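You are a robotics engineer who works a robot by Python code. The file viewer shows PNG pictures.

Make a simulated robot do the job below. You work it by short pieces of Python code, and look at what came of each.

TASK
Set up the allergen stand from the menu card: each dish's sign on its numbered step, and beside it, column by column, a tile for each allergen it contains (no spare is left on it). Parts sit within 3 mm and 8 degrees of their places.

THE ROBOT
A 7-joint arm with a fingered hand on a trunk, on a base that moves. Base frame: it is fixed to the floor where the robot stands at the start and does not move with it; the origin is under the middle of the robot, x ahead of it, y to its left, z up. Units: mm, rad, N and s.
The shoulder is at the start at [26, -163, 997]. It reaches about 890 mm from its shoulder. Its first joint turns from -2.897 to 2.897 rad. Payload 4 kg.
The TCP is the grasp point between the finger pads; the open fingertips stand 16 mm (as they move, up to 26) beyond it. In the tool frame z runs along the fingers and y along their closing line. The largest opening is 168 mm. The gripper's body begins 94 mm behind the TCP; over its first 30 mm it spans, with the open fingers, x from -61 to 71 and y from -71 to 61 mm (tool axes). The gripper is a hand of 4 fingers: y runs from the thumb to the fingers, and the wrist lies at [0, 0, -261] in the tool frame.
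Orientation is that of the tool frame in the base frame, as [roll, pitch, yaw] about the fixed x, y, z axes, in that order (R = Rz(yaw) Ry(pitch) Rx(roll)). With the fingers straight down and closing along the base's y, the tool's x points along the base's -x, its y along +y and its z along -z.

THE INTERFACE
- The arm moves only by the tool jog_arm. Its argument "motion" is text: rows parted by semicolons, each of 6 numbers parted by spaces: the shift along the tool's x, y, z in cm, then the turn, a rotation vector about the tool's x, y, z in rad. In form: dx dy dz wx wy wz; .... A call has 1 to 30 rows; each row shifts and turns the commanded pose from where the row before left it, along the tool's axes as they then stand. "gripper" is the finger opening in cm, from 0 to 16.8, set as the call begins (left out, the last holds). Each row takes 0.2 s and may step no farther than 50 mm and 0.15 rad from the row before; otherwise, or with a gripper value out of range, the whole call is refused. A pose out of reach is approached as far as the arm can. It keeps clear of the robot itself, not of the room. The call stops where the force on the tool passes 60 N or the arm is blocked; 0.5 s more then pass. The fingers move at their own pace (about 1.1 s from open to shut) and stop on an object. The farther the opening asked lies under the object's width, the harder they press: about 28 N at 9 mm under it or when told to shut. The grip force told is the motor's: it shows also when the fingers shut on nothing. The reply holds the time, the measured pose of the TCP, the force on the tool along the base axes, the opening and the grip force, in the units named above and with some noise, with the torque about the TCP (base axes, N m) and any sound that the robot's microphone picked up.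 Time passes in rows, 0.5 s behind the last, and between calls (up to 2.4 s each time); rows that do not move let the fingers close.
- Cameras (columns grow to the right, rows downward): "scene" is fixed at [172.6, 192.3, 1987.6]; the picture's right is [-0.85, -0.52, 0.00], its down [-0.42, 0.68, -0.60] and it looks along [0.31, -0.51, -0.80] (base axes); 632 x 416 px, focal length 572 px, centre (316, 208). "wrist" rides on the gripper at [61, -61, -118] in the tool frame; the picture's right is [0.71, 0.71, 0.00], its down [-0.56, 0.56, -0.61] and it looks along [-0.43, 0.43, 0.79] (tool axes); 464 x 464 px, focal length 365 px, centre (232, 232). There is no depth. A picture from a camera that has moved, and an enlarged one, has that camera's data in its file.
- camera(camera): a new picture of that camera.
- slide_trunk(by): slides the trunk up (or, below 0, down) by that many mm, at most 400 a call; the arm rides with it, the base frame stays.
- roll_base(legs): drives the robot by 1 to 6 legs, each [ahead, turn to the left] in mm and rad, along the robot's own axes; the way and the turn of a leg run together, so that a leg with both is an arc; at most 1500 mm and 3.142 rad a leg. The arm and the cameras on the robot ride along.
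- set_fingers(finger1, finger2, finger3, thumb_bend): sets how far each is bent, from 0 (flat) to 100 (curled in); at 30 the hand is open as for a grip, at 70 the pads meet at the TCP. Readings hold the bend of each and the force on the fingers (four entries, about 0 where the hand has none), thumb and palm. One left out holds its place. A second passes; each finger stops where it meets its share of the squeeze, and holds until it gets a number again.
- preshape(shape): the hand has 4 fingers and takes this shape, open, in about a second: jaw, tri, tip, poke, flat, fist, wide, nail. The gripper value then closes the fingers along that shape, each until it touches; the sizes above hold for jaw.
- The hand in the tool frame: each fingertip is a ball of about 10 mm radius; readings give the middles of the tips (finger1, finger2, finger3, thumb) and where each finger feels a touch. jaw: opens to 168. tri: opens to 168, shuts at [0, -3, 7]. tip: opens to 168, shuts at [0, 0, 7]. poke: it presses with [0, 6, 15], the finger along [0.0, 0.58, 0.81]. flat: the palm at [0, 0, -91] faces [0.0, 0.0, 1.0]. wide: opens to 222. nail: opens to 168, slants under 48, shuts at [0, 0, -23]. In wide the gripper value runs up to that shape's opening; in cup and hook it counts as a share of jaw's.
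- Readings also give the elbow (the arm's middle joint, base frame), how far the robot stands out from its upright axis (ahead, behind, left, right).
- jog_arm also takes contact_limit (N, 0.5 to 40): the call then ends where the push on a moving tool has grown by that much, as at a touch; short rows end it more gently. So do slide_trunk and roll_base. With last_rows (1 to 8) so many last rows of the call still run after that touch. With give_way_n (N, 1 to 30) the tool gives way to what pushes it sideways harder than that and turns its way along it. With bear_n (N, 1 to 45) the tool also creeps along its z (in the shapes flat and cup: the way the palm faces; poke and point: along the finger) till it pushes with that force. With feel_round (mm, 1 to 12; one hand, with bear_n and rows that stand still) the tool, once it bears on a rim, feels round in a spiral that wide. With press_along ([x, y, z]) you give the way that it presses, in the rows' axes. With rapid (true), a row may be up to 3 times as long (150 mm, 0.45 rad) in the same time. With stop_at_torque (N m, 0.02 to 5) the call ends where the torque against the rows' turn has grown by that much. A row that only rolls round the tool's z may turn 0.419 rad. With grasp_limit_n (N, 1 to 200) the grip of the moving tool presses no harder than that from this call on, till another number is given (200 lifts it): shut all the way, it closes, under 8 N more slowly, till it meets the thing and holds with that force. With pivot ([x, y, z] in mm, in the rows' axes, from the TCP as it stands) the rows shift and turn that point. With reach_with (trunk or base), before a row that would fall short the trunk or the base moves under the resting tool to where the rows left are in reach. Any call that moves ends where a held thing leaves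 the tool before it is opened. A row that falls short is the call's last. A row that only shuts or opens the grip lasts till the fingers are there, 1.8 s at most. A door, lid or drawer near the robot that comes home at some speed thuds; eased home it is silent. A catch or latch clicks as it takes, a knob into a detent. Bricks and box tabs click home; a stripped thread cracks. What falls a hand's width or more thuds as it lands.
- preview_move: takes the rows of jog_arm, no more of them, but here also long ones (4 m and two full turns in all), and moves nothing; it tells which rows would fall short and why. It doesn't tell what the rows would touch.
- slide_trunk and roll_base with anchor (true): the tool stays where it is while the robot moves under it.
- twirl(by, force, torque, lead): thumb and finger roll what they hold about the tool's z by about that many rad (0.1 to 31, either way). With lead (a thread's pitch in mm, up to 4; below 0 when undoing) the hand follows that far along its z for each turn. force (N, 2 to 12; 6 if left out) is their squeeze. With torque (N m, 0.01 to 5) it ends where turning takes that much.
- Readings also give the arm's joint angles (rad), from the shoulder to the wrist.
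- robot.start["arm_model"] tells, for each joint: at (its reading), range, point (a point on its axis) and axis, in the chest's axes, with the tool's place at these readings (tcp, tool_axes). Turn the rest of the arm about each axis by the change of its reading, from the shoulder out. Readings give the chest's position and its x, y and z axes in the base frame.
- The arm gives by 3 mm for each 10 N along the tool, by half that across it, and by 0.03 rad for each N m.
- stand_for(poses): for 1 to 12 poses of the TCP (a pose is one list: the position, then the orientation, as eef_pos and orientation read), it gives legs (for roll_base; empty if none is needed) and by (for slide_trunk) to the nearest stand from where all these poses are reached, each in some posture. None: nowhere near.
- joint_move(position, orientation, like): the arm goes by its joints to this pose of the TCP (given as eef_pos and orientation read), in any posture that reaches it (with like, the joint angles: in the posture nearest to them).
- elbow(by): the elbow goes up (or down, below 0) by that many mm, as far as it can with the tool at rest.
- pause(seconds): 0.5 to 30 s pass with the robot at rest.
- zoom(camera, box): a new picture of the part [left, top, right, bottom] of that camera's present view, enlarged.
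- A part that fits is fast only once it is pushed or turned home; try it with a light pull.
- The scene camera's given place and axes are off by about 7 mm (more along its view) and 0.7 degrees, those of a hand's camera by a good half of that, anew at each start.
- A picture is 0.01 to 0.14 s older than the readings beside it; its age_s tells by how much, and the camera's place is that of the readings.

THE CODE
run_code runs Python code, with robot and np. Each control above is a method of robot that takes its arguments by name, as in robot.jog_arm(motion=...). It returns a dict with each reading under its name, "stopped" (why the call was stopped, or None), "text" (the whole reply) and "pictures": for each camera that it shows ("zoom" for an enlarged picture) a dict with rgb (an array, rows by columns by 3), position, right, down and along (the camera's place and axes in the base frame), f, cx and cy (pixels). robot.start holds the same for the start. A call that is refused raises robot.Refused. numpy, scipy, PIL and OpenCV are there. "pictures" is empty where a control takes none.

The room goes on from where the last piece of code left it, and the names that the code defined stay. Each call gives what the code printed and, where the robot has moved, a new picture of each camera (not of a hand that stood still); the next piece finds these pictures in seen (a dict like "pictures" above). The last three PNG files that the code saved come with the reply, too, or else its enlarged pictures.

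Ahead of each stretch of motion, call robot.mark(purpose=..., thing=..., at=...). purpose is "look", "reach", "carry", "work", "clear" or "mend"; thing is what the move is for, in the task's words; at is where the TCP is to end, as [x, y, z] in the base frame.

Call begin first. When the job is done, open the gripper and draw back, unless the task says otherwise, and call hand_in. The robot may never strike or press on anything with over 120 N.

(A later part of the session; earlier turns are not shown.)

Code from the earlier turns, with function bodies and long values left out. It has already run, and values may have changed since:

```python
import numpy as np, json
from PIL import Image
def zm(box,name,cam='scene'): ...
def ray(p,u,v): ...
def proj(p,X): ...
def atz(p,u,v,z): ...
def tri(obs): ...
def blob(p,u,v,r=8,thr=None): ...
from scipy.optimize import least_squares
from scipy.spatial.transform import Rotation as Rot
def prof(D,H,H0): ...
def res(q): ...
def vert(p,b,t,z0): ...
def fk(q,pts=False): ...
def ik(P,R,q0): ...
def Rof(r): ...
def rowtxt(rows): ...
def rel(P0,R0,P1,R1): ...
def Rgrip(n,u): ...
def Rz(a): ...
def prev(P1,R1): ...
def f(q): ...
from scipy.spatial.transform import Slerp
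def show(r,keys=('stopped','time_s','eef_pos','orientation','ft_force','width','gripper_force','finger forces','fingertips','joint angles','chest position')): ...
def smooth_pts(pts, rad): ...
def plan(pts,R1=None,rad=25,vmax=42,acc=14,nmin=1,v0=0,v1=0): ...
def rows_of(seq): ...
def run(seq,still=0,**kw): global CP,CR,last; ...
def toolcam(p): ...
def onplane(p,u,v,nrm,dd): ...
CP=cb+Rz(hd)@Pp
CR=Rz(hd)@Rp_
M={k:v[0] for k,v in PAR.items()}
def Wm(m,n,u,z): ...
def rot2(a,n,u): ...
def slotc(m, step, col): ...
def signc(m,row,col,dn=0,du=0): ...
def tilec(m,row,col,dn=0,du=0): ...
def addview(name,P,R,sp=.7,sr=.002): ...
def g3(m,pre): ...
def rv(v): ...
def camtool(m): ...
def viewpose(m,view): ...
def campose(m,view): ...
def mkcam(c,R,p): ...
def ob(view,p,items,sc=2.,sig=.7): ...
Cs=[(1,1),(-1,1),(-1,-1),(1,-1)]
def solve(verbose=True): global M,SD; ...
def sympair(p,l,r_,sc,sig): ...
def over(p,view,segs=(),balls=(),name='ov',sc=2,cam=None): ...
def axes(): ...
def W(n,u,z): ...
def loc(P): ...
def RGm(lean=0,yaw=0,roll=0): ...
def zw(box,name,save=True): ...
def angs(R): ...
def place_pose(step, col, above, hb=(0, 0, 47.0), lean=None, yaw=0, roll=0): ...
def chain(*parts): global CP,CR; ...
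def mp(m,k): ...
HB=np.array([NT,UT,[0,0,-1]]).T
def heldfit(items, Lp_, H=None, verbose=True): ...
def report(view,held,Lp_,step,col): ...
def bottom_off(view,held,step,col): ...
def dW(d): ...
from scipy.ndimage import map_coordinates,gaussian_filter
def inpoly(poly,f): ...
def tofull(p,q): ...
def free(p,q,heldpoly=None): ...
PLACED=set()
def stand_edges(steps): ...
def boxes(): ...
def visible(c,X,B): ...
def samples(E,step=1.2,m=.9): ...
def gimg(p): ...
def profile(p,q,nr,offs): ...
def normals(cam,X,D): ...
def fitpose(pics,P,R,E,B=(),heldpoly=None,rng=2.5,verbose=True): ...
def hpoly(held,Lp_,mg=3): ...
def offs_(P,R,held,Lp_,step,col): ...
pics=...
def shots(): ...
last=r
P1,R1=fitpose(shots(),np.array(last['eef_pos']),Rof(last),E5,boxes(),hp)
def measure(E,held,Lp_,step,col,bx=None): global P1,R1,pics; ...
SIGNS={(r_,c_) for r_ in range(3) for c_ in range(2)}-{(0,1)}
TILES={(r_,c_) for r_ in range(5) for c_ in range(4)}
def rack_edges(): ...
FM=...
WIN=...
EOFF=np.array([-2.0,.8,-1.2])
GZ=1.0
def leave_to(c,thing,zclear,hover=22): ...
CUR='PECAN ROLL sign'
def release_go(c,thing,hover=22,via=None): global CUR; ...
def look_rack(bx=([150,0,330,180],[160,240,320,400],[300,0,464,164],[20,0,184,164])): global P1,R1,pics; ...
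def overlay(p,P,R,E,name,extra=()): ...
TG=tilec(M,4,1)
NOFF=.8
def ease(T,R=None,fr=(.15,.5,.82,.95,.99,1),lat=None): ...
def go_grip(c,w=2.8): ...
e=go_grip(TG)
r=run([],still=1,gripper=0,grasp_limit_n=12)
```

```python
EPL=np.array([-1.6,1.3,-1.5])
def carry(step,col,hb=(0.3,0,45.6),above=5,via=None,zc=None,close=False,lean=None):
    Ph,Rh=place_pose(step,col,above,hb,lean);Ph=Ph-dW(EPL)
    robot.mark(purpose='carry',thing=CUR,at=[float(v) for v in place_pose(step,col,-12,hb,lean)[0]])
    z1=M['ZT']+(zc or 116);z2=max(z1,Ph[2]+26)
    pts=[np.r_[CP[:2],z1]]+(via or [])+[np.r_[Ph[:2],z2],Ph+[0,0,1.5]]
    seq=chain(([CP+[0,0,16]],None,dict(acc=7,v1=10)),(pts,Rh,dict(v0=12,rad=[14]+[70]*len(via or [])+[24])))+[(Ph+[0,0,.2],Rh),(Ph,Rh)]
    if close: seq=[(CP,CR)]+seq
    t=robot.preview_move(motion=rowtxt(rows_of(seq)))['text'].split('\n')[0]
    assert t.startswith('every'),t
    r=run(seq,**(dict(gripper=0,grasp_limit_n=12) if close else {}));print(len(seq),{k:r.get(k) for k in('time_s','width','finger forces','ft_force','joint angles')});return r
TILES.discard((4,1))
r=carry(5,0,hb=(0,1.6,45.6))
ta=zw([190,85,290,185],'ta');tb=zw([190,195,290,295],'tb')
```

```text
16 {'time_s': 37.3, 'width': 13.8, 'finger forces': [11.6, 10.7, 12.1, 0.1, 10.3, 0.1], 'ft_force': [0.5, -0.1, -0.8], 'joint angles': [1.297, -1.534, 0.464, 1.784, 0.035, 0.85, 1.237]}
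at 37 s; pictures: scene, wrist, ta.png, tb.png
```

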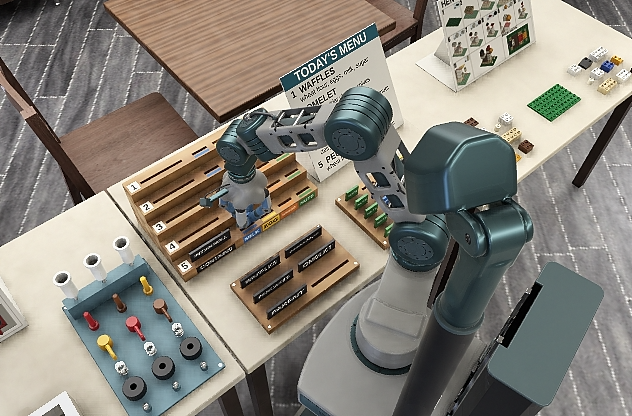

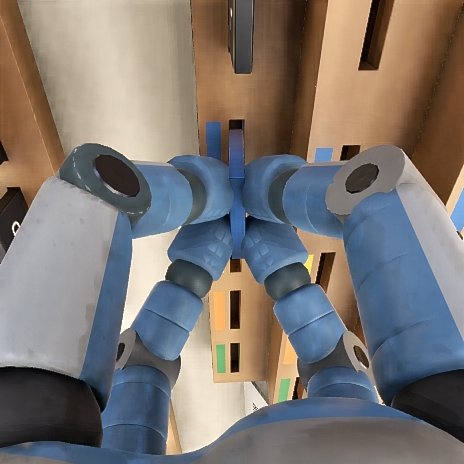

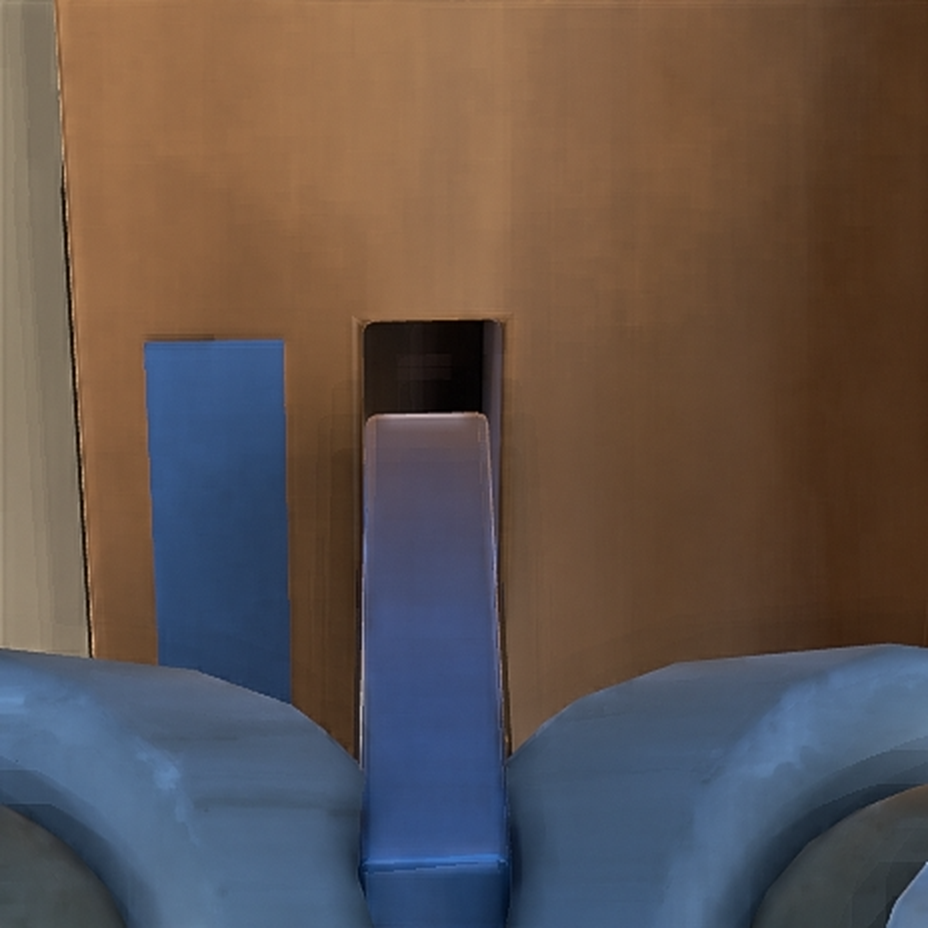

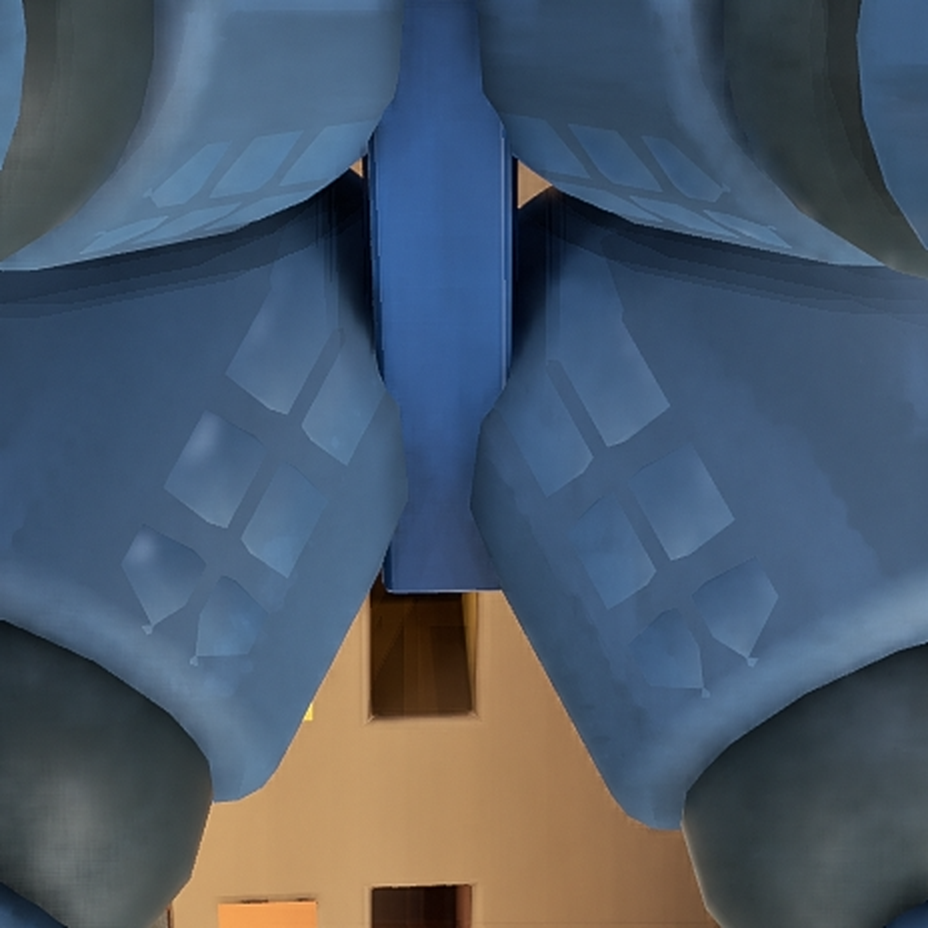

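```python
FMo,WINo=FM,WIN
FMc=[(-9,190),(55,172),(70,138),(120,138),(150,158),(175,150),(215,150),(238,165),(262,148),(310,148),(345,152),(375,137),(412,140),(420,165),(474,195),(474,474),(-9,474)]
FM=FMc
it=[(ta,(-1,1,1),(362,864)),(ta,(1,1,1),(505,860)),(ta,(-1,1,0),(366,414)),(ta,(1,1,0),(488,413)),(tb,(-1,-1,1),(385,592)),(tb,(1,-1,1),(506,590))]
held=heldfit(it,40,H=44.5)
TB=([170,40,310,180],[160,240,320,400],[300,10,440,150])
o=measure(stand_edges([5,4,3]),held,40,5,0,TB)
heldfit(it,40,H=None)
def hedges(held,Lp_,P,R):
    t,Rp,H=held;f=lambda a,b,z:P+R@(t+Rp@np.array([a*2.92,b*Lp_/2,-z*H]))
    return [(f(-1,1,0),f(1,1,0)),(f(-1,1,1),f(1,1,1)),(f(-1,-1,0),f(1,-1,0)),(f(-1,1,0),f(-1,1,1)),(f(1,1,0),f(1,1,1)),(f(-1,1,0),f(-1,-1,0)),(f(1,1,0),f(1,-1,0))]
overlay(ta,P1,R1,stand_edges([5]),'a',hedges(held,40,P1,R1))
```

```text
held [ 2.78500e-01 -1.41000e-02 -7.06300e-01  1.60000e-03 -3.90000e-03
  2.40000e-02  4.45003e+01] sd [0.0304 0.1073 0.1655 0.0015 0.0014 0.0015 0.05  ] res [-1.7 -0.4  1.7  0.6  1.7  0.5 -1.7 -0.4 -1.4 -0.2  1.3 -0.1]
fit n=245 med=0.23px est [  14.88 -196.8    84.37] [ 0.048  -0.0016 -0.0027] read [  15.1  -198.23   83.76] [ 0.0471 -0.0019 -0.0024] cmd [  17.   -197.26   87.07] [0.05 0.   0.  ]
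t 37.3 F [0.5, -0.1, -0.8] offs [[-0.59, -2.46, 4.2], [-0.16, -2.46, 4.22], [0.26, -2.45, 4.24]]
held [ 2.81500e-01 -1.17400e-01 -8.53100e-01 -2.00000e-04 -3.90000e-03
  2.40000e-02  4.47581e+01] sd [0.0325 0.4127 0.5898 0.0069 0.0014 0.0015 1.0014] res [-1.6 -0.4  1.6  0.6  1.8  0.5 -1.8 -0.4 -1.3 -0.2  1.3 -0.1]
at 37 s; pictures: a.png
```

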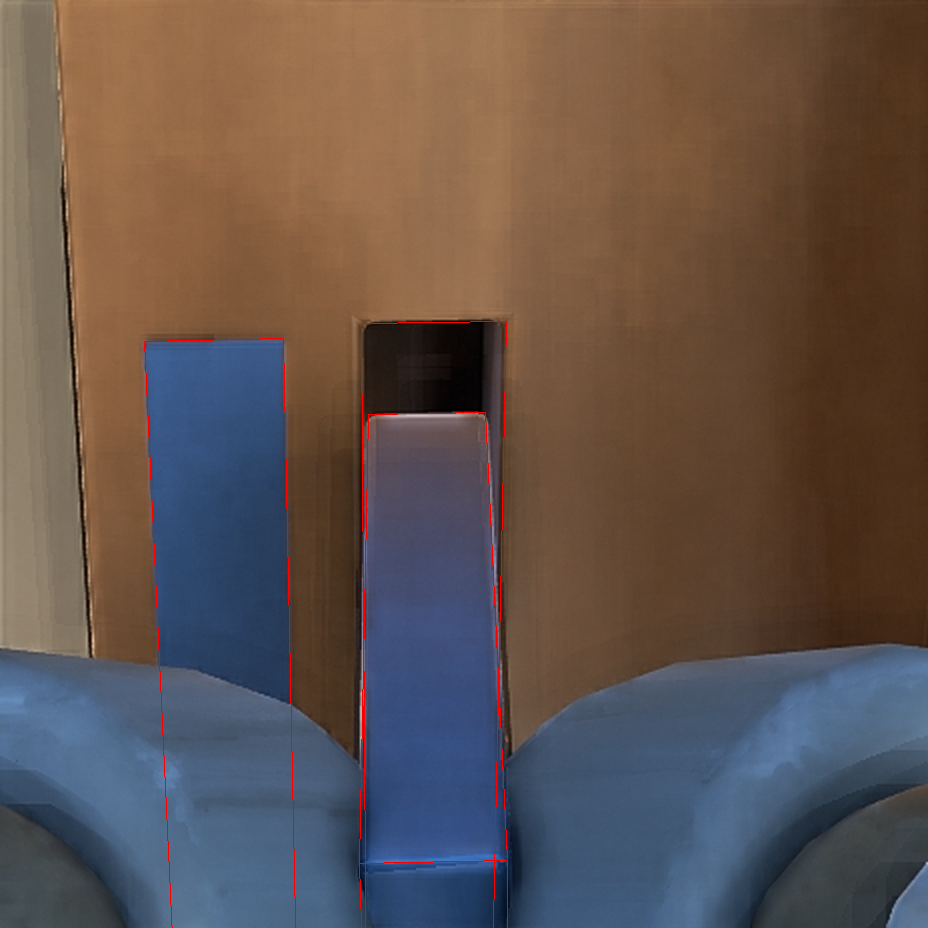

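```python
def align(o,held,Lp_,z=1.,fr=(.45,.85,.97,1),gain=1.):
    yaw=(o[0,0]-o[2,0])/Lp_   # turn about +z that evens the ends
    T=CP+dW([-o[1,0]*gain,-o[1,1]*gain,z-o[1,2]])
    return ease(T,Rz(yaw)@CR,fr=fr)
e0=loc(P1)-loc(CP)
r=run(align(o,held,40));o=measure(stand_edges([5,4,3]),held,40,5,0,TB);print(e0,loc(P1)-loc(CP),r['joint angles'])
ta=zw([190,85,290,185],'ta');overlay(ta,P1,R1,[],'ta',hedges(held,40,P1,R1))
```

```text
fit n=226 med=0.19px est [  15.69 -194.37   82.07] [ 0.0479 -0.0019 -0.0166] read [  16.56 -193.82   82.16] [ 0.0478 -0.0015 -0.0165] cmd [  17.16 -194.8    83.85] [ 0.05   -0.0005 -0.0212]
t 38.3 F [-0.2, 0.0, -0.1] offs [[0.49, -0.07, 1.9], [0.64, -0.07, 1.92], [0.78, -0.07, 1.94]]
[-2.12  0.46 -2.7 ] [-1.47  0.43 -1.78] [1.29, -1.534, 0.473, 1.78, 0.037, 0.845, 1.255]
at 38 s; pictures: scene, wrist, ta.png
```

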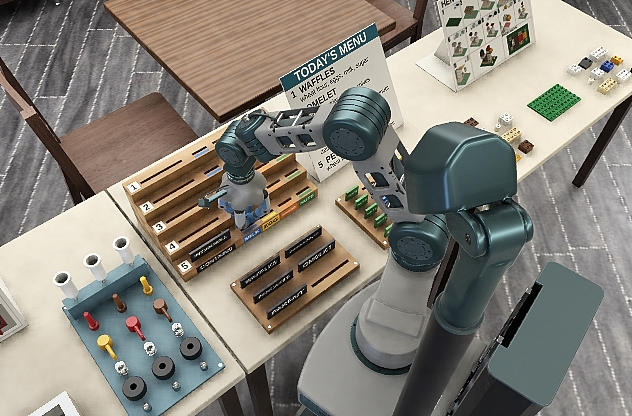

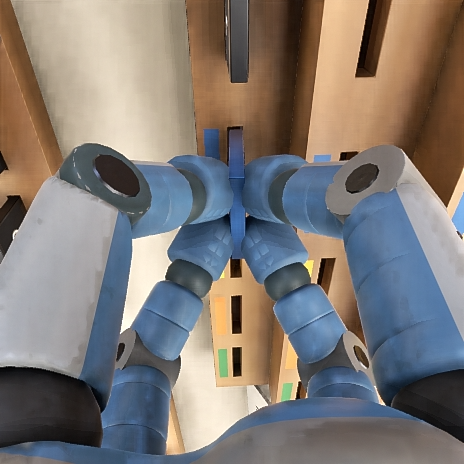

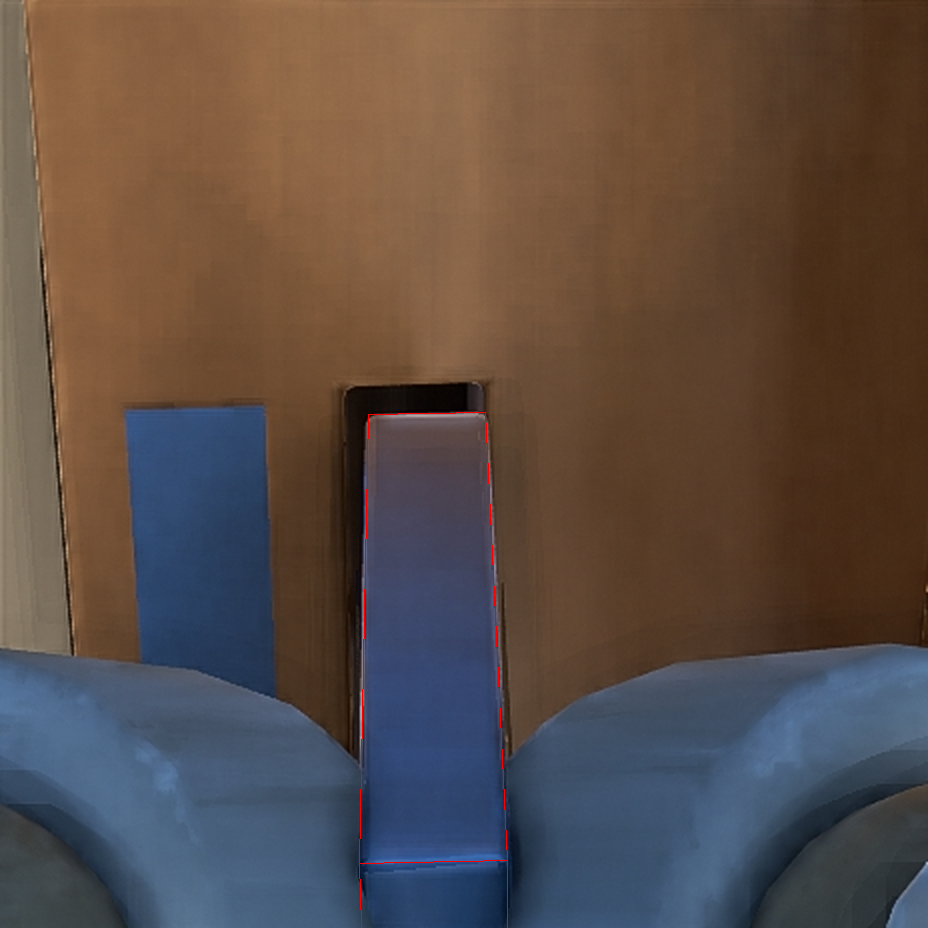

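```python
def insert(o,dn=None,du=None,extra=1.2,lim=4,yaw=0):
    # down to the slot's floor; the sideways correction is done before the mouth
    h=o[1,2];dn=-o[1,0] if dn is None else dn;du=-o[1,1] if du is None else du
    zs=[max(h-1,h*.5),h+1.5,h+5.5,h+9.5,h+12+extra]
    R=Rz(yaw)@CR
    seq=[(CP+dW([dn+.03*max(0,z-h),du,-z]),R) for z in zs]
    r=run(seq,contact_limit=lim);print({k:r.get(k) for k in('stopped','time_s','ft_force','width','finger forces')});return r
r=insert(o,dn=-.4,du=0,yaw=-.004)
o=measure(stand_edges([5,4,3]),held,40,5,0,TB)
ta=zw([190,85,290,185],'ta');overlay(ta,P1,R1,[],'ta',hedges(held,40,P1,R1))
```

```text
{'stopped': None, 'time_s': 39.8, 'ft_force': [-0.2, -0.1, 0.8], 'width': 13.3, 'finger forces': [11.1, 10.2, 12.3, 0.1, 9.2, 0.0]}
fit n=217 med=0.14px est [  15.51 -194.81   67.61] [ 0.0486 -0.0018 -0.0252] read [  14.74 -195.61   68.36] [ 0.0485 -0.001  -0.0245] cmd [  17.15 -194.8    68.73] [ 0.05   -0.0006 -0.0252]
t 39.8 F [-0.2, -0.1, 0.8] offs [[0.51, -0.51, -12.55], [0.48, -0.51, -12.54], [0.46, -0.51, -12.52]]
at 40 s; pictures: scene, wrist, ta.png
```

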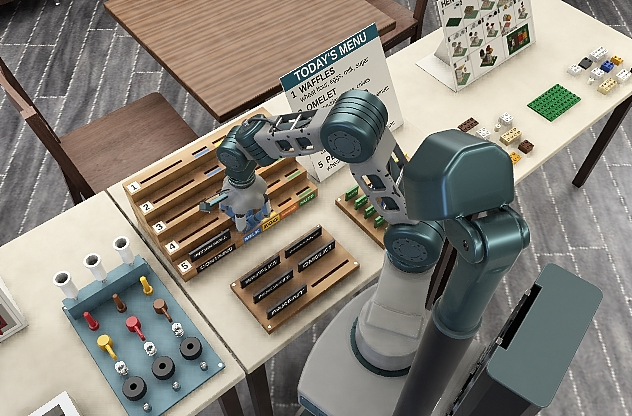

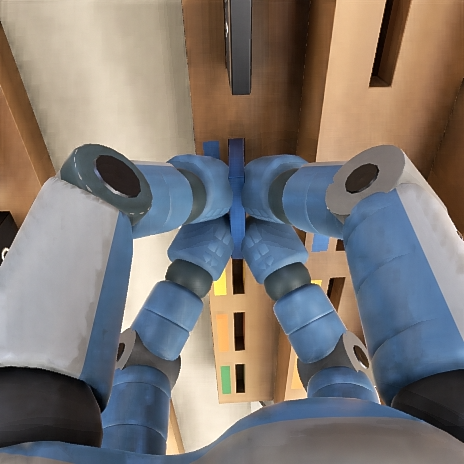

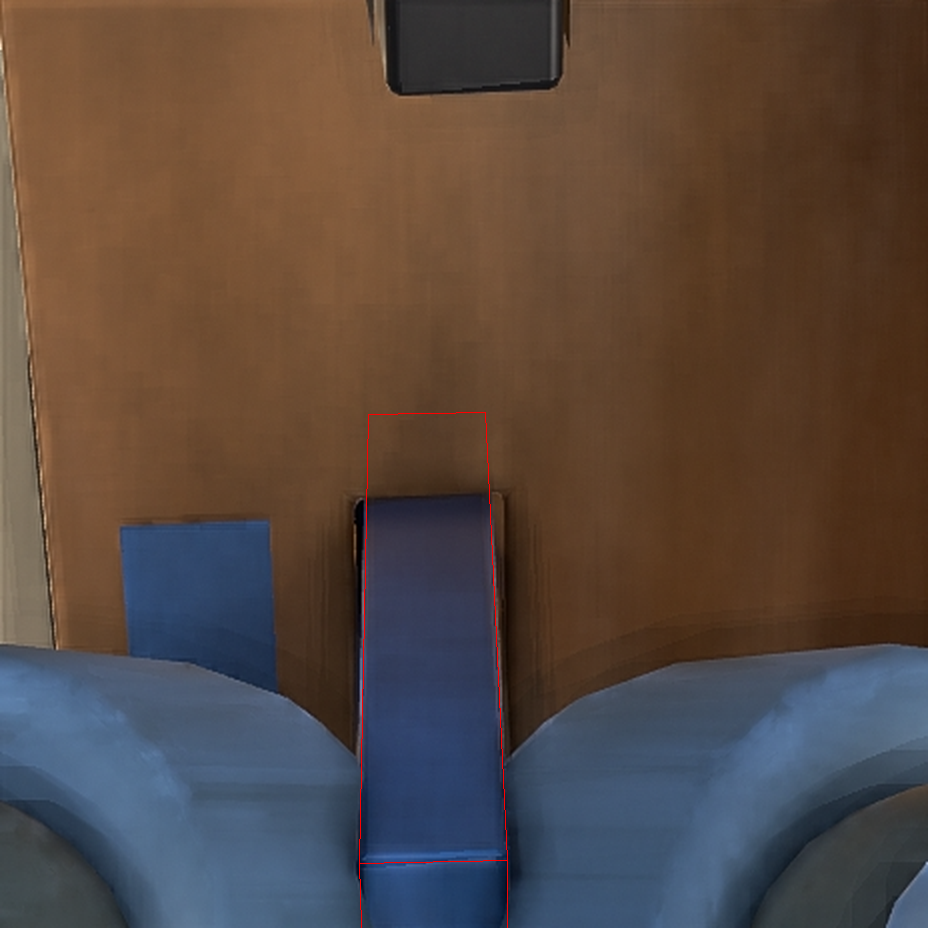

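```python
print(last['chest position'],last['trunk travel left (down, up)'])
PLACED.add((5,0));EOFF=np.array([0,.3,-1.5]);NOFF=.4
def look_rack(bx=([150,0,330,180],[160,240,320,400],[20,0,184,164],[300,0,464,164])):
    global P1,R1,pics,FM
    FM=FMo
    pics=[zw(b,'',False) for b in bx];E,B=rack_edges()
    P1,R1=fitpose(pics,np.array(last['eef_pos']),Rof(last),E,B);FM=FMc;return P1,R1
TG=tilec(M,4,3)
r=release_go(TG,'EGG tile');show(r,('time_s','ft_force','width','joint angles','chest position'))
look_rack();print('target',TG)
overlay(pics[0],P1,R1,rack_edges()[0],'a')
z=zm([200,185,290,260],'sc')
```

```text
[218.0, -289.2, 1068.8] [-561.0, 29.0]
{'time_s': 44.2, 'ft_force': [0.3, 0.1, 0.1], 'width': 21.7, 'joint angles': [1.749, -0.918, 0.557, 1.628, 0.007, 0.958, 0.183], 'chest position': [219.1, -289.6, 1067.2]}
fit n=112 med=0.30px est [ -70.51 -635.93   73.91] [-0.0062  0.0005  0.002 ] read [ -72.23 -634.72   73.96] [-0.0047 -0.0038  0.0011] cmd [ -68.48 -635.5    77.18] [-0. -0.  0.]
target [ -68.47729151 -635.20273317   52.67896518]
sc (416, 632, 3) {'position': array([ 172.6,  192.3, 1987.6]), 'right': array([-0.8541, -0.5202,  0.    ]), 'down': array([-0.4167,  0.6842, -0.5985]), 'along': array([ 0.3113, -0.5112, -0.8011]), 'f': 3169.8, 'cx': 709.8, 'cy': 127.6, 'age_s': 0.08}
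at 44 s; pictures: scene, wrist, a.png, sc.png
```

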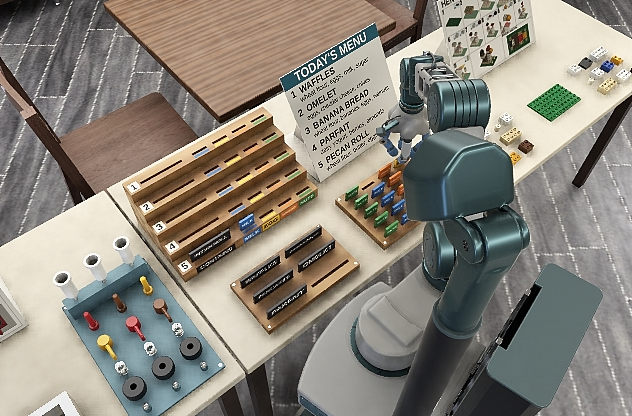

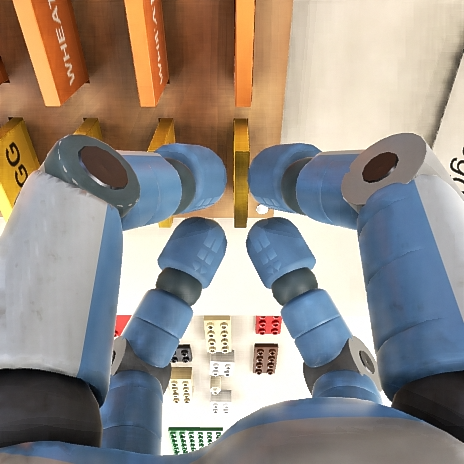

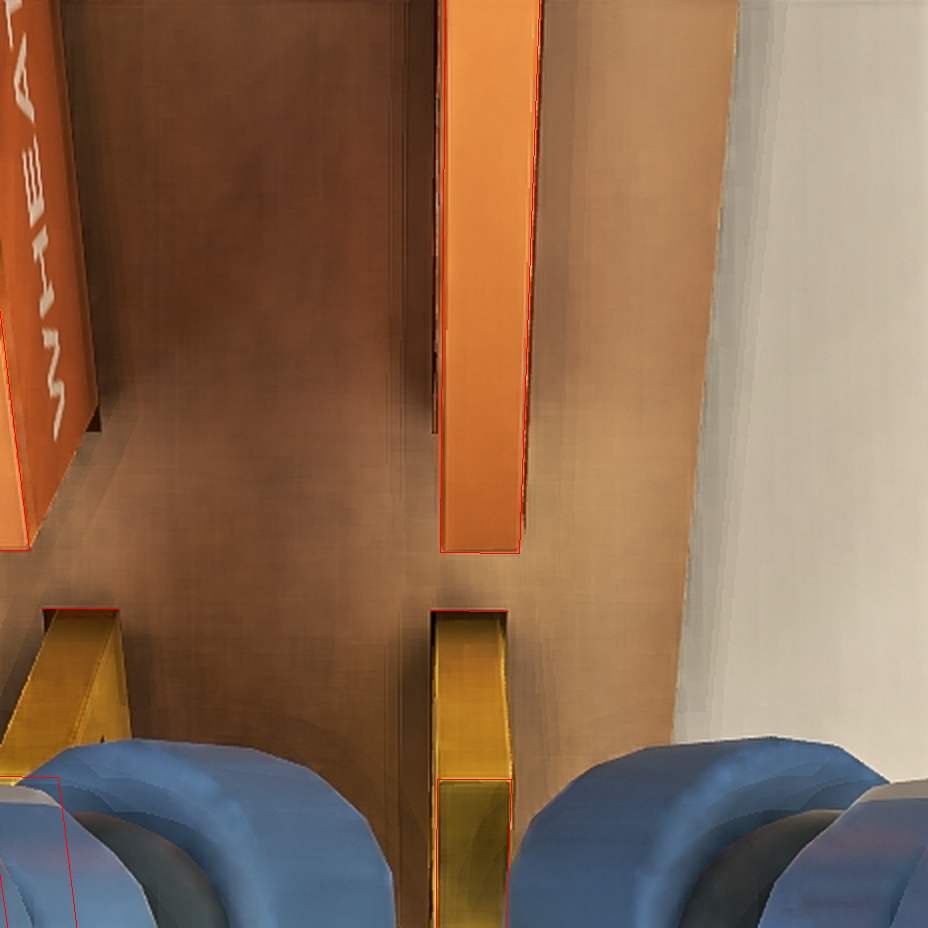

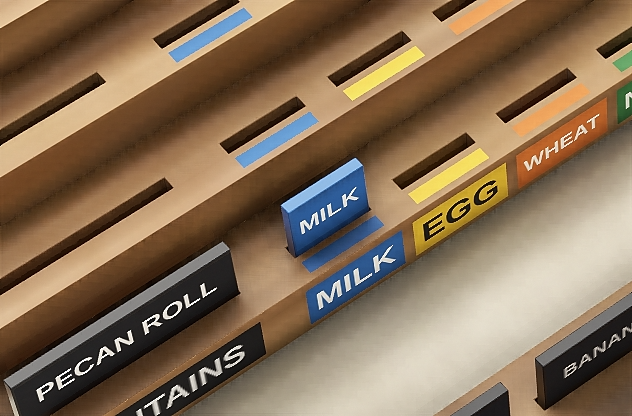

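```python
def first_edge(p,q,nr,rng,thr=.9,mode='first'):
    # scan from q-rng[0]*nr outward; return the subpixel point of the first clear edge
    offs=np.arange(rng[0],rng[1],.25);pr=gaussian_filter(profile(p,q,nr,offs).mean(0),1.5)
    pk=[i for i in range(1,len(pr)-1) if pr[i]>=pr[i-1] and pr[i]>pr[i+1]]
    if not pk: return None
    top=max(pr[i] for i in pk)
    if mode=='first':
        g=[i for i in pk if pr[i]>max(.25,min(thr,.35*top))]
        if not g: return None
        i=g[0]
        for j in g[1:]:
            if offs[j]-offs[g[0]]<=3 and pr[j]>pr[i]: i=j
    else: i=max(pk,key=lambda i:pr[i])
    return offs[i]
def autoheld(Lp_,H=44.5,x0=None,verbose=True):
    global hp_
    if Lp_==40: hp_=[zw([190,95,290,195],'',False),zw([190,180,290,280],'',False)]
    else: hp_=[zw([190,10,290,110],'',False),zw([190,250,290,350],'',False),zw([190,70,290,170],'',False)]
    c,R=camtool(M);cams=[mkcam(c,R,p) for p in hp_]
    x=np.array([.4,0,-.8,0,0,0.]) if x0 is None else np.array(x0,float);h=Lp_/2
    def pt(x,X): return HB@x[:3]+np.atleast_2d(X)@(HB@rv(x[3:6])).T
    # feature: picture, points on the edge (part frame), edge direction, outward hint, mode
    F=[]
    cr=np.linspace(-1.5,1.5,7)
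    F.append((0,[[a,h,-H] for a in cr],[1,0,0],(0,-1),'first','row'))
    F.append((0,[[a,h,0] for a in cr],[1,0,0],(0,-1),'max','row'))
    F.append((1,[[a,-h,0] for a in cr],[1,0,0],(0,1),'first','row'))
    for s in (-1,1):
        for z0 in (-H+3,-H+10,-H+17): F.append((0,[[s*3,h,z0+k] for k in np.linspace(-1.5,1.5,5)],[0,0,1],(s,0),'first','side'))
        if Lp_==40:
            for u0 in (1.5,-2): F.append((1,[[s*3,u0+k,0] for k in np.linspace(-1,1,5)],[0,1,0],(s,0),'first','side'))
            F.append((0,[[s*3,h-1.2+k,0] for k in np.linspace(-.5,.5,5)],[0,1,0],(s,0),'first','side'))
        else:
            for u0 in (-50,-42): F.append((1,[[s*3,u0+k,0] for k in np.linspace(-2,2,5)],[0,1,0],(s,0),'first','side'))
            for u0 in (50,40): F.append((2,[[s*3,u0+k,0] for k in np.linspace(-2,2,5)],[0,1,0],(s,0),'first','side'))
    for it_,(wr,ws) in enumerate(((32,22),(32,14),(14,12))):
        data=[]
        for i,X,D,hint,mode,kind in F:
            if it_==0 and kind=='row' and mode=='max': continue
            X=np.array(X,float);Xt=pt(x,X);q,nr=normals(cams[i],Xt,pt(x,X+D)-Xt);nr=nr*np.sign(nr@np.array(hint))[:,None]
            w=wr if kind=='row' else ws
            o=first_edge(hp_[i],q,nr,(-w,w),mode=mode)
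            if o is not None: data.append((i,X[len(X)//2],q[len(X)//2]+o*nr[len(X)//2],nr[len(X)//2],.5 if kind=='row' else 1.,kind))
        def f(x): return np.r_[[((proj(cams[i],pt(x,X))[0]-q)@nr)/s for i,X,q,nr,s,k in data],x[0]/2,x[1]/3,(x[2]+.8)/1.5,x[3]/.02,x[4]/.05,x[5]/.03]
        s=least_squares(f,x,x_scale=[1,1,1,.01,.01,.01],loss='soft_l1',f_scale=1.5);x=s.x
    if verbose: print('held',np.round(x,3).tolist(),'res',np.round(s.fun[:-6],1).tolist())
    return HB@x[:3],HB@rv(x[3:6]),H
def inspect(step,col,refit=True):
    global held,o
    Lp_=110 if col<0 else 40
    if refit: held=autoheld(Lp_)
    E=stand_edges([s for s in (step+1,step,step-1,step-2) if 1<=s<=5])
    o=measure(E,held,Lp_,step,col,TB+([20,10,160,150],) if col>=0 else ([170,0,310,140],[160,240,320,400],[310,0,450,140],[20,0,160,140]))
    return o
def view_held(step,col,name='h'):
    Lp_=110 if col<0 else 40;ims=[]
    for p in hp_[:2]:
        overlay(p,P1,R1,stand_edges([step]),'_t',hedges(held,Lp_,P1,R1));ims.append(Image.open('_t.png').crop((230,0,700,928)))
    im=Image.new('RGB',(940,928));im.paste(ims[0],(0,0));im.paste(ims[1],(470,0));im.save(name+'.png')
    import os;os.remove('_t.png')
e=go_grip(TG)
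assert abs(e[0])<1.6 and abs(e[1])<2.5 and abs(e[2])<1.6
TILES.discard((4,3));EPL=np.array([-1.7,.7,-2.])
r=carry(5,1,hb=(.3,-e[1]*.7,45.3),close=True)
inspect(5,1);view_held(5,1)
```

```text
fit n=77 med=0.30px est [ -67.29 -635.19   54.36] [-0.0042  0.0004 -0.0003] read [ -67.64 -634.54   55.96] [-0.0031 -0.0054  0.0011] cmd [ -66.84 -634.78   56.95] [-0. -0.  0.]
err [1.59 0.01 0.68] est-cmd before [-2.03 -0.43 -3.27] after [-0.45 -0.41 -2.59] F [0.1, -0.1, 0.2] [0.1, 0.1, 0.0, 0.0, 0.0, 0.0]
18 {'time_s': 50.4, 'width': 10.9, 'finger forces': [14.8, 5.6, 5.4, 0.1, 17.5, 0.1], 'ft_force': [0.4, -0.6, -0.2], 'joint angles': [1.26, -1.36, 0.351, 1.899, 0.021, 0.848, 1.105]}
held [-2.219, -2.188, -0.095, 0.153, 0.113, -0.25] res [-0.1, -0.0, 1.6, -3.5, -0.2, -0.0, 0.6, -2.9, 5.7, -0.1, -1.3, 1.6]
fit n=184 med=0.24px est [  15.42 -251.87   85.83] [ 0.0457 -0.0001  0.0002] read [  14.65 -250.98   86.26] [ 0.0443  0.001  -0.0004] cmd [  16.81 -253.06   87.25] [0.05 0.   0.  ]
t 50.4 F [0.4, -0.6, -0.2] offs [[-1.59, 4.78, 9.73], [-6.56, 5.64, 6.77], [-11.52, 6.49, 3.81]]
at 50 s; pictures: scene, wrist, h.png
```

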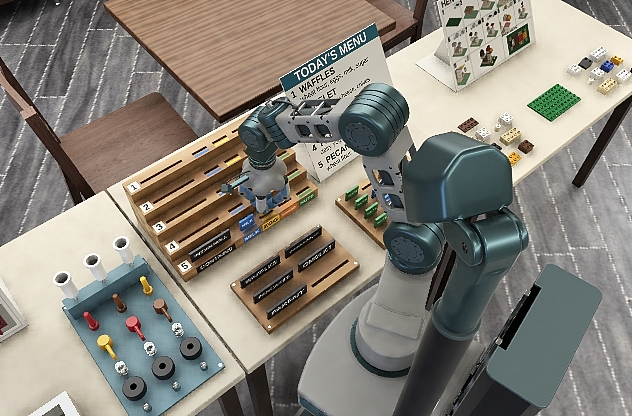

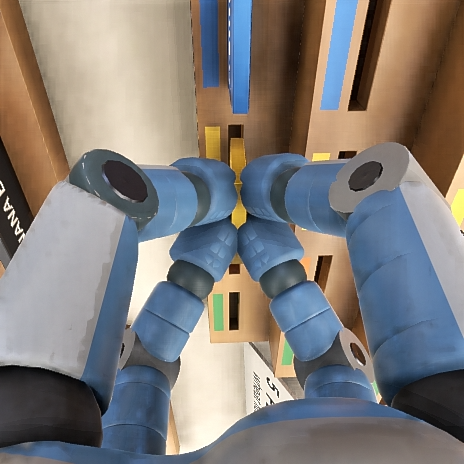

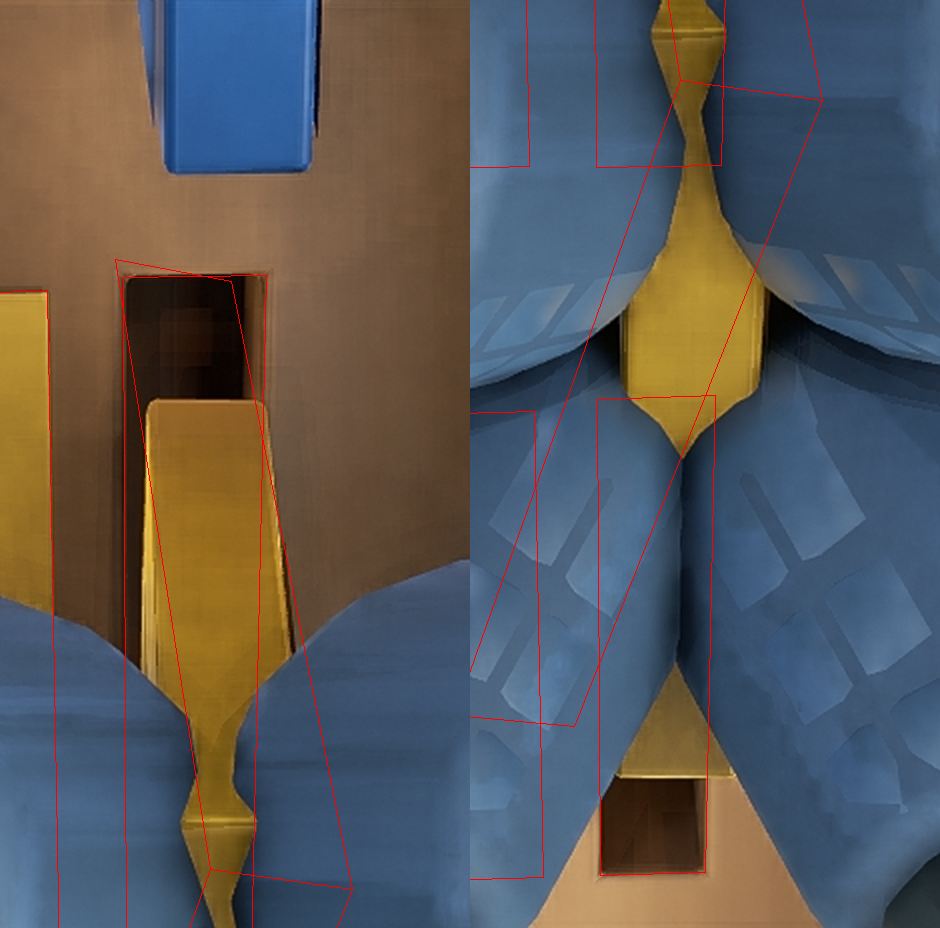

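```python
print({k:last.get(k) for k in('width','bend','fingertips','touch','gripper_force')})
def rowfit(Lp_,pts,H=44.5):
    # pts: (pic index, part point, (x,y) in 2x px, which: 'x','y','xy')
    c,R=camtool(M);cams=[mkcam(c,R,p) for p in hp_]
    def f(x):
        out=[]
        for i,X,q,w in pts:
            e=proj(cams[i],HB@x[:3]+HB@rv(x[3:6])@np.array(X,float))[0]-np.array(q)/2
            out+=[e['xy'.index(k)]/.7 for k in w]
        return np.r_[out,x[0]/2,x[1]/3,(x[2]+.8)/3,x[3]/.05,x[4]/.05,x[5]/.03]
    s=least_squares(f,[0,0,-1,0,0,0.],x_scale=[1,1,1,.01,.01,.01]);x=s.x
    print('held',np.round(x,3).tolist(),'res',np.round(s.fun[:-6],1).tolist());return HB@x[:3],HB@rv(x[3:6]),H
held=rowfit(40,[(0,(0,20,-44.5),(437,401),'xy'),(0,(0,20,0),(450,822),'y'),(0,(0,20,-22),(448,610),''),(1,(0,-20,0),(437,776),'y'),(1,(-3,0,0),(384,340),'x'),(1,(3,0,0),(524,340),'x')])
o=inspect(5,1,refit=False);view_held(5,1)
z=zm([225,160,315,235],'sc')
```

```text
{'width': 10.9, 'bend': [68.0, 70.0, 70.0, 68.0], 'fingertips': [[14.7, -0.6, 5.4], [0.6, 12.0, 5.3], [-11.5, -0.2, 4.6], [-0.6, -12.3, 5.9]], 'touch': [[10.2, -4.3, 5.2], [-3.1, 7.9, 5.1], [-6.9, 1.8, 4.4], [4.0, -7.0, 6.4]], 'gripper_force': 12.2}
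held [0.953, -3.569, -2.011, -0.032, 0.007, 0.004] res [0.0, -0.2, -0.1, 0.3, 1.4, -1.4]
fit n=198 med=0.24px est [  15.43 -251.89   85.83] [ 0.0453 -0.      0.0003] read [  14.65 -250.98   86.26] [ 0.0443  0.001  -0.0004] cmd [  16.81 -253.06   87.25] [0.05 0.   0.  ]
t 50.4 F [0.4, -0.6, -0.2] offs [[0.44, -4.54, 3.75], [0.51, -4.53, 4.4], [0.57, -4.52, 5.05]]
sc (416, 632, 3) {'position': array([ 172.6,  192.3, 1987.6]), 'right': array([-0.8541, -0.5202,  0.    ]), 'down': array([-0.4167,  0.6842, -0.5985]), 'along': array([ 0.3113, -0.5112, -0.8011]), 'f': 3169.8, 'cx': 571.1, 'cy': 266.2, 'age_s': 0.094}
at 50 s; pictures: h.png, sc.png
```

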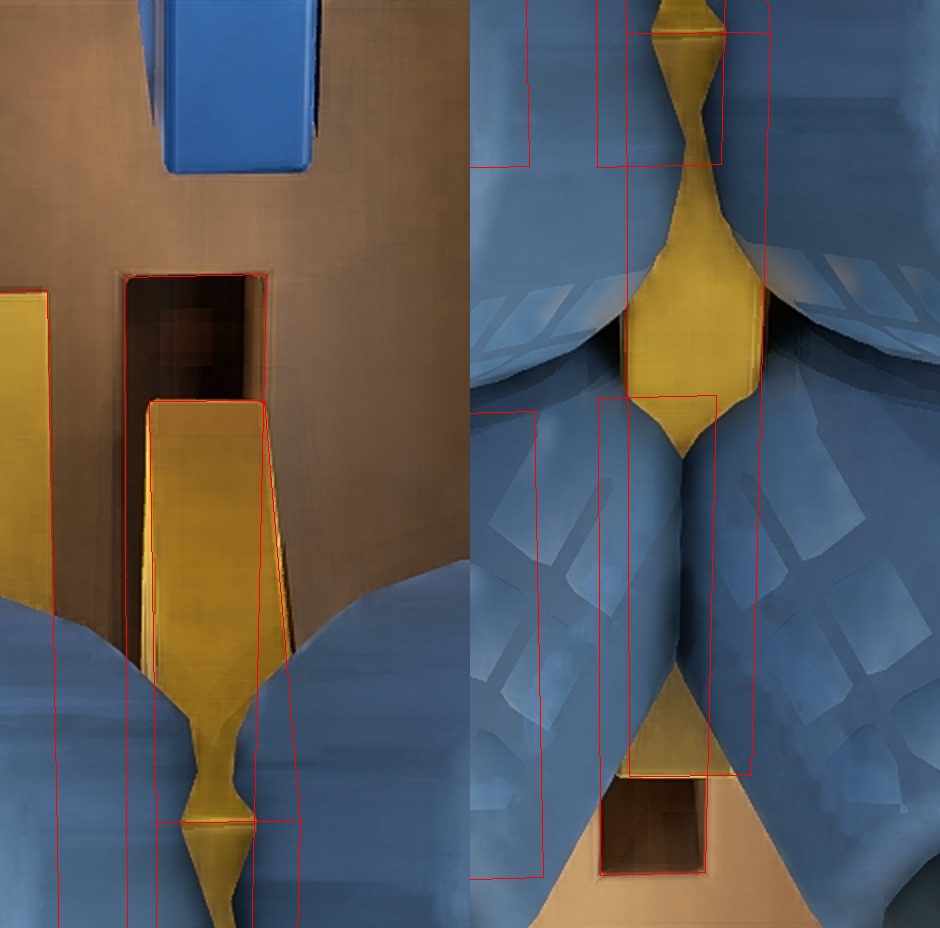

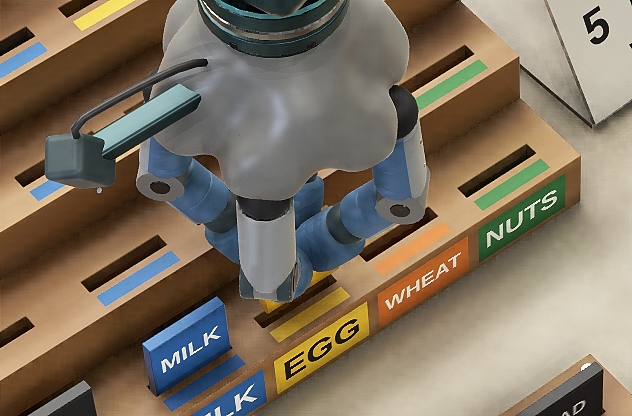

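```python
GZ=-.6
e0=loc(P1)-loc(CP)
r=run(align(o,held,40,z=1.8));o=inspect(5,1,refit=False);print(e0,loc(P1)-loc(CP))
hp_=[zw([190,95,290,195],'',False),zw([190,180,290,280],'',False)];view_held(5,1)
```

```text
fit n=214 med=0.24px est [  14.32 -247.67   83.3 ] [0.0457 0.0001 0.0009] read [  14.15 -247.34   83.46] [ 0.0443  0.001  -0.0004] cmd [  16.3  -248.53   84.65] [ 0.05   -0.0001 -0.0032]
t 51.7 F [0.1, 0.3, -0.8] offs [[-0.66, -0.31, 1.22], [-0.58, -0.3, 1.87], [-0.5, -0.29, 2.52]]
[-1.38  1.17 -1.42] [-1.98  0.86 -1.35]
at 52 s; pictures: scene, wrist, h.png
```

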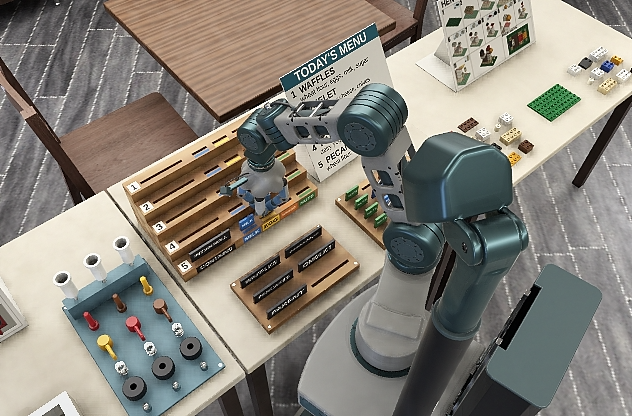

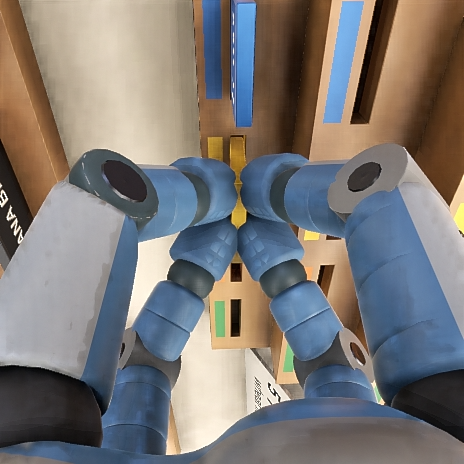

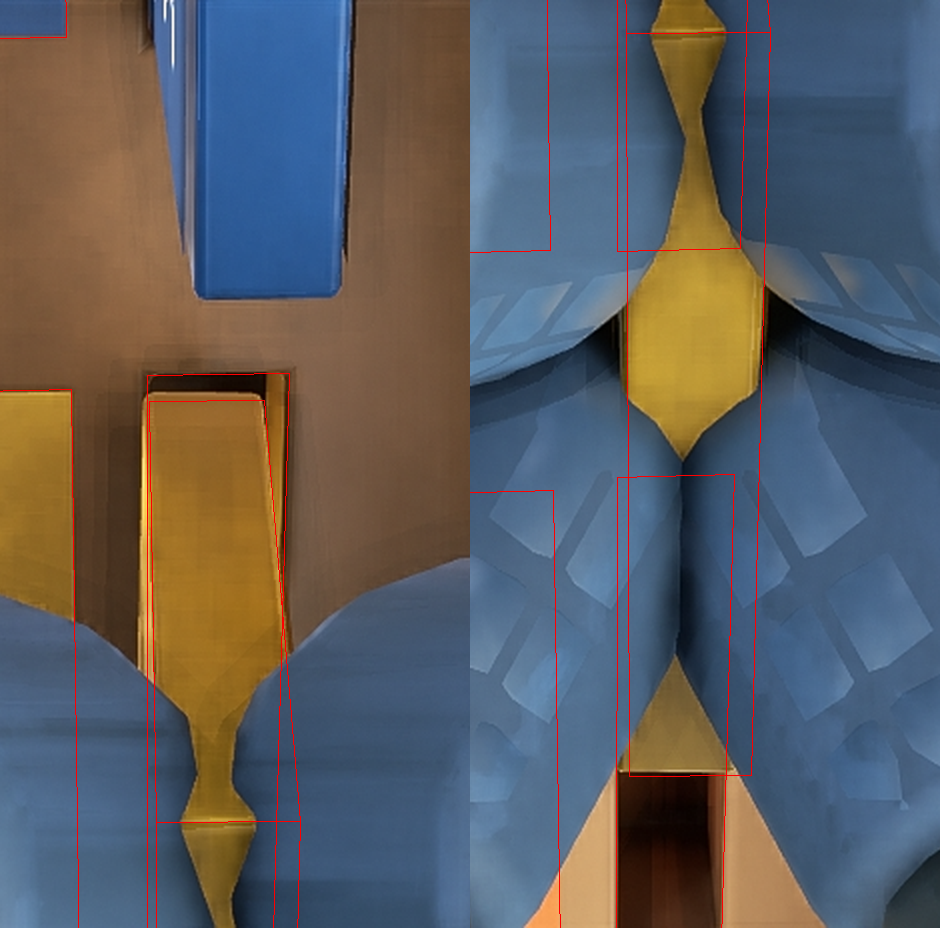

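```python
r=insert(o,dn=.55,du=0)
o=inspect(5,1,refit=False)
hp_=[zw([190,95,290,195],'',False),zw([190,180,290,280],'',False)];view_held(5,1)
```

```text
STOPPED stopped in row 5: the force on the tool changed by as much as was asked; the commanded pose now lies on the row's line, as far along as the tool got
{'stopped': "stopped in row 5: the force on the tool changed by as much as was asked; the commanded pose now lies on the row's line, as far along as the tool got", 'time_s': 53.5, 'ft_force': [-0.2, -0.5, 0.3], 'width': 11.6, 'finger forces': [17.1, 4.6, 4.1, 0.0, 20.4, 0.0]}
fit n=224 med=0.24px est [  15.97 -248.33   68.96] [ 0.0453 -0.0003  0.0008] read [  17.25 -248.09   68.86] [ 0.0443  0.001  -0.0004] cmd [  17.25 -248.53   69.58] [ 0.05   -0.0001 -0.0032]
t 53.5 F [-0.2, -0.5, 0.3] offs [[0.97, -0.99, -13.13], [1.05, -0.98, -12.47], [1.13, -0.97, -11.82]]
at 53 s; pictures: scene, wrist, h.png
```

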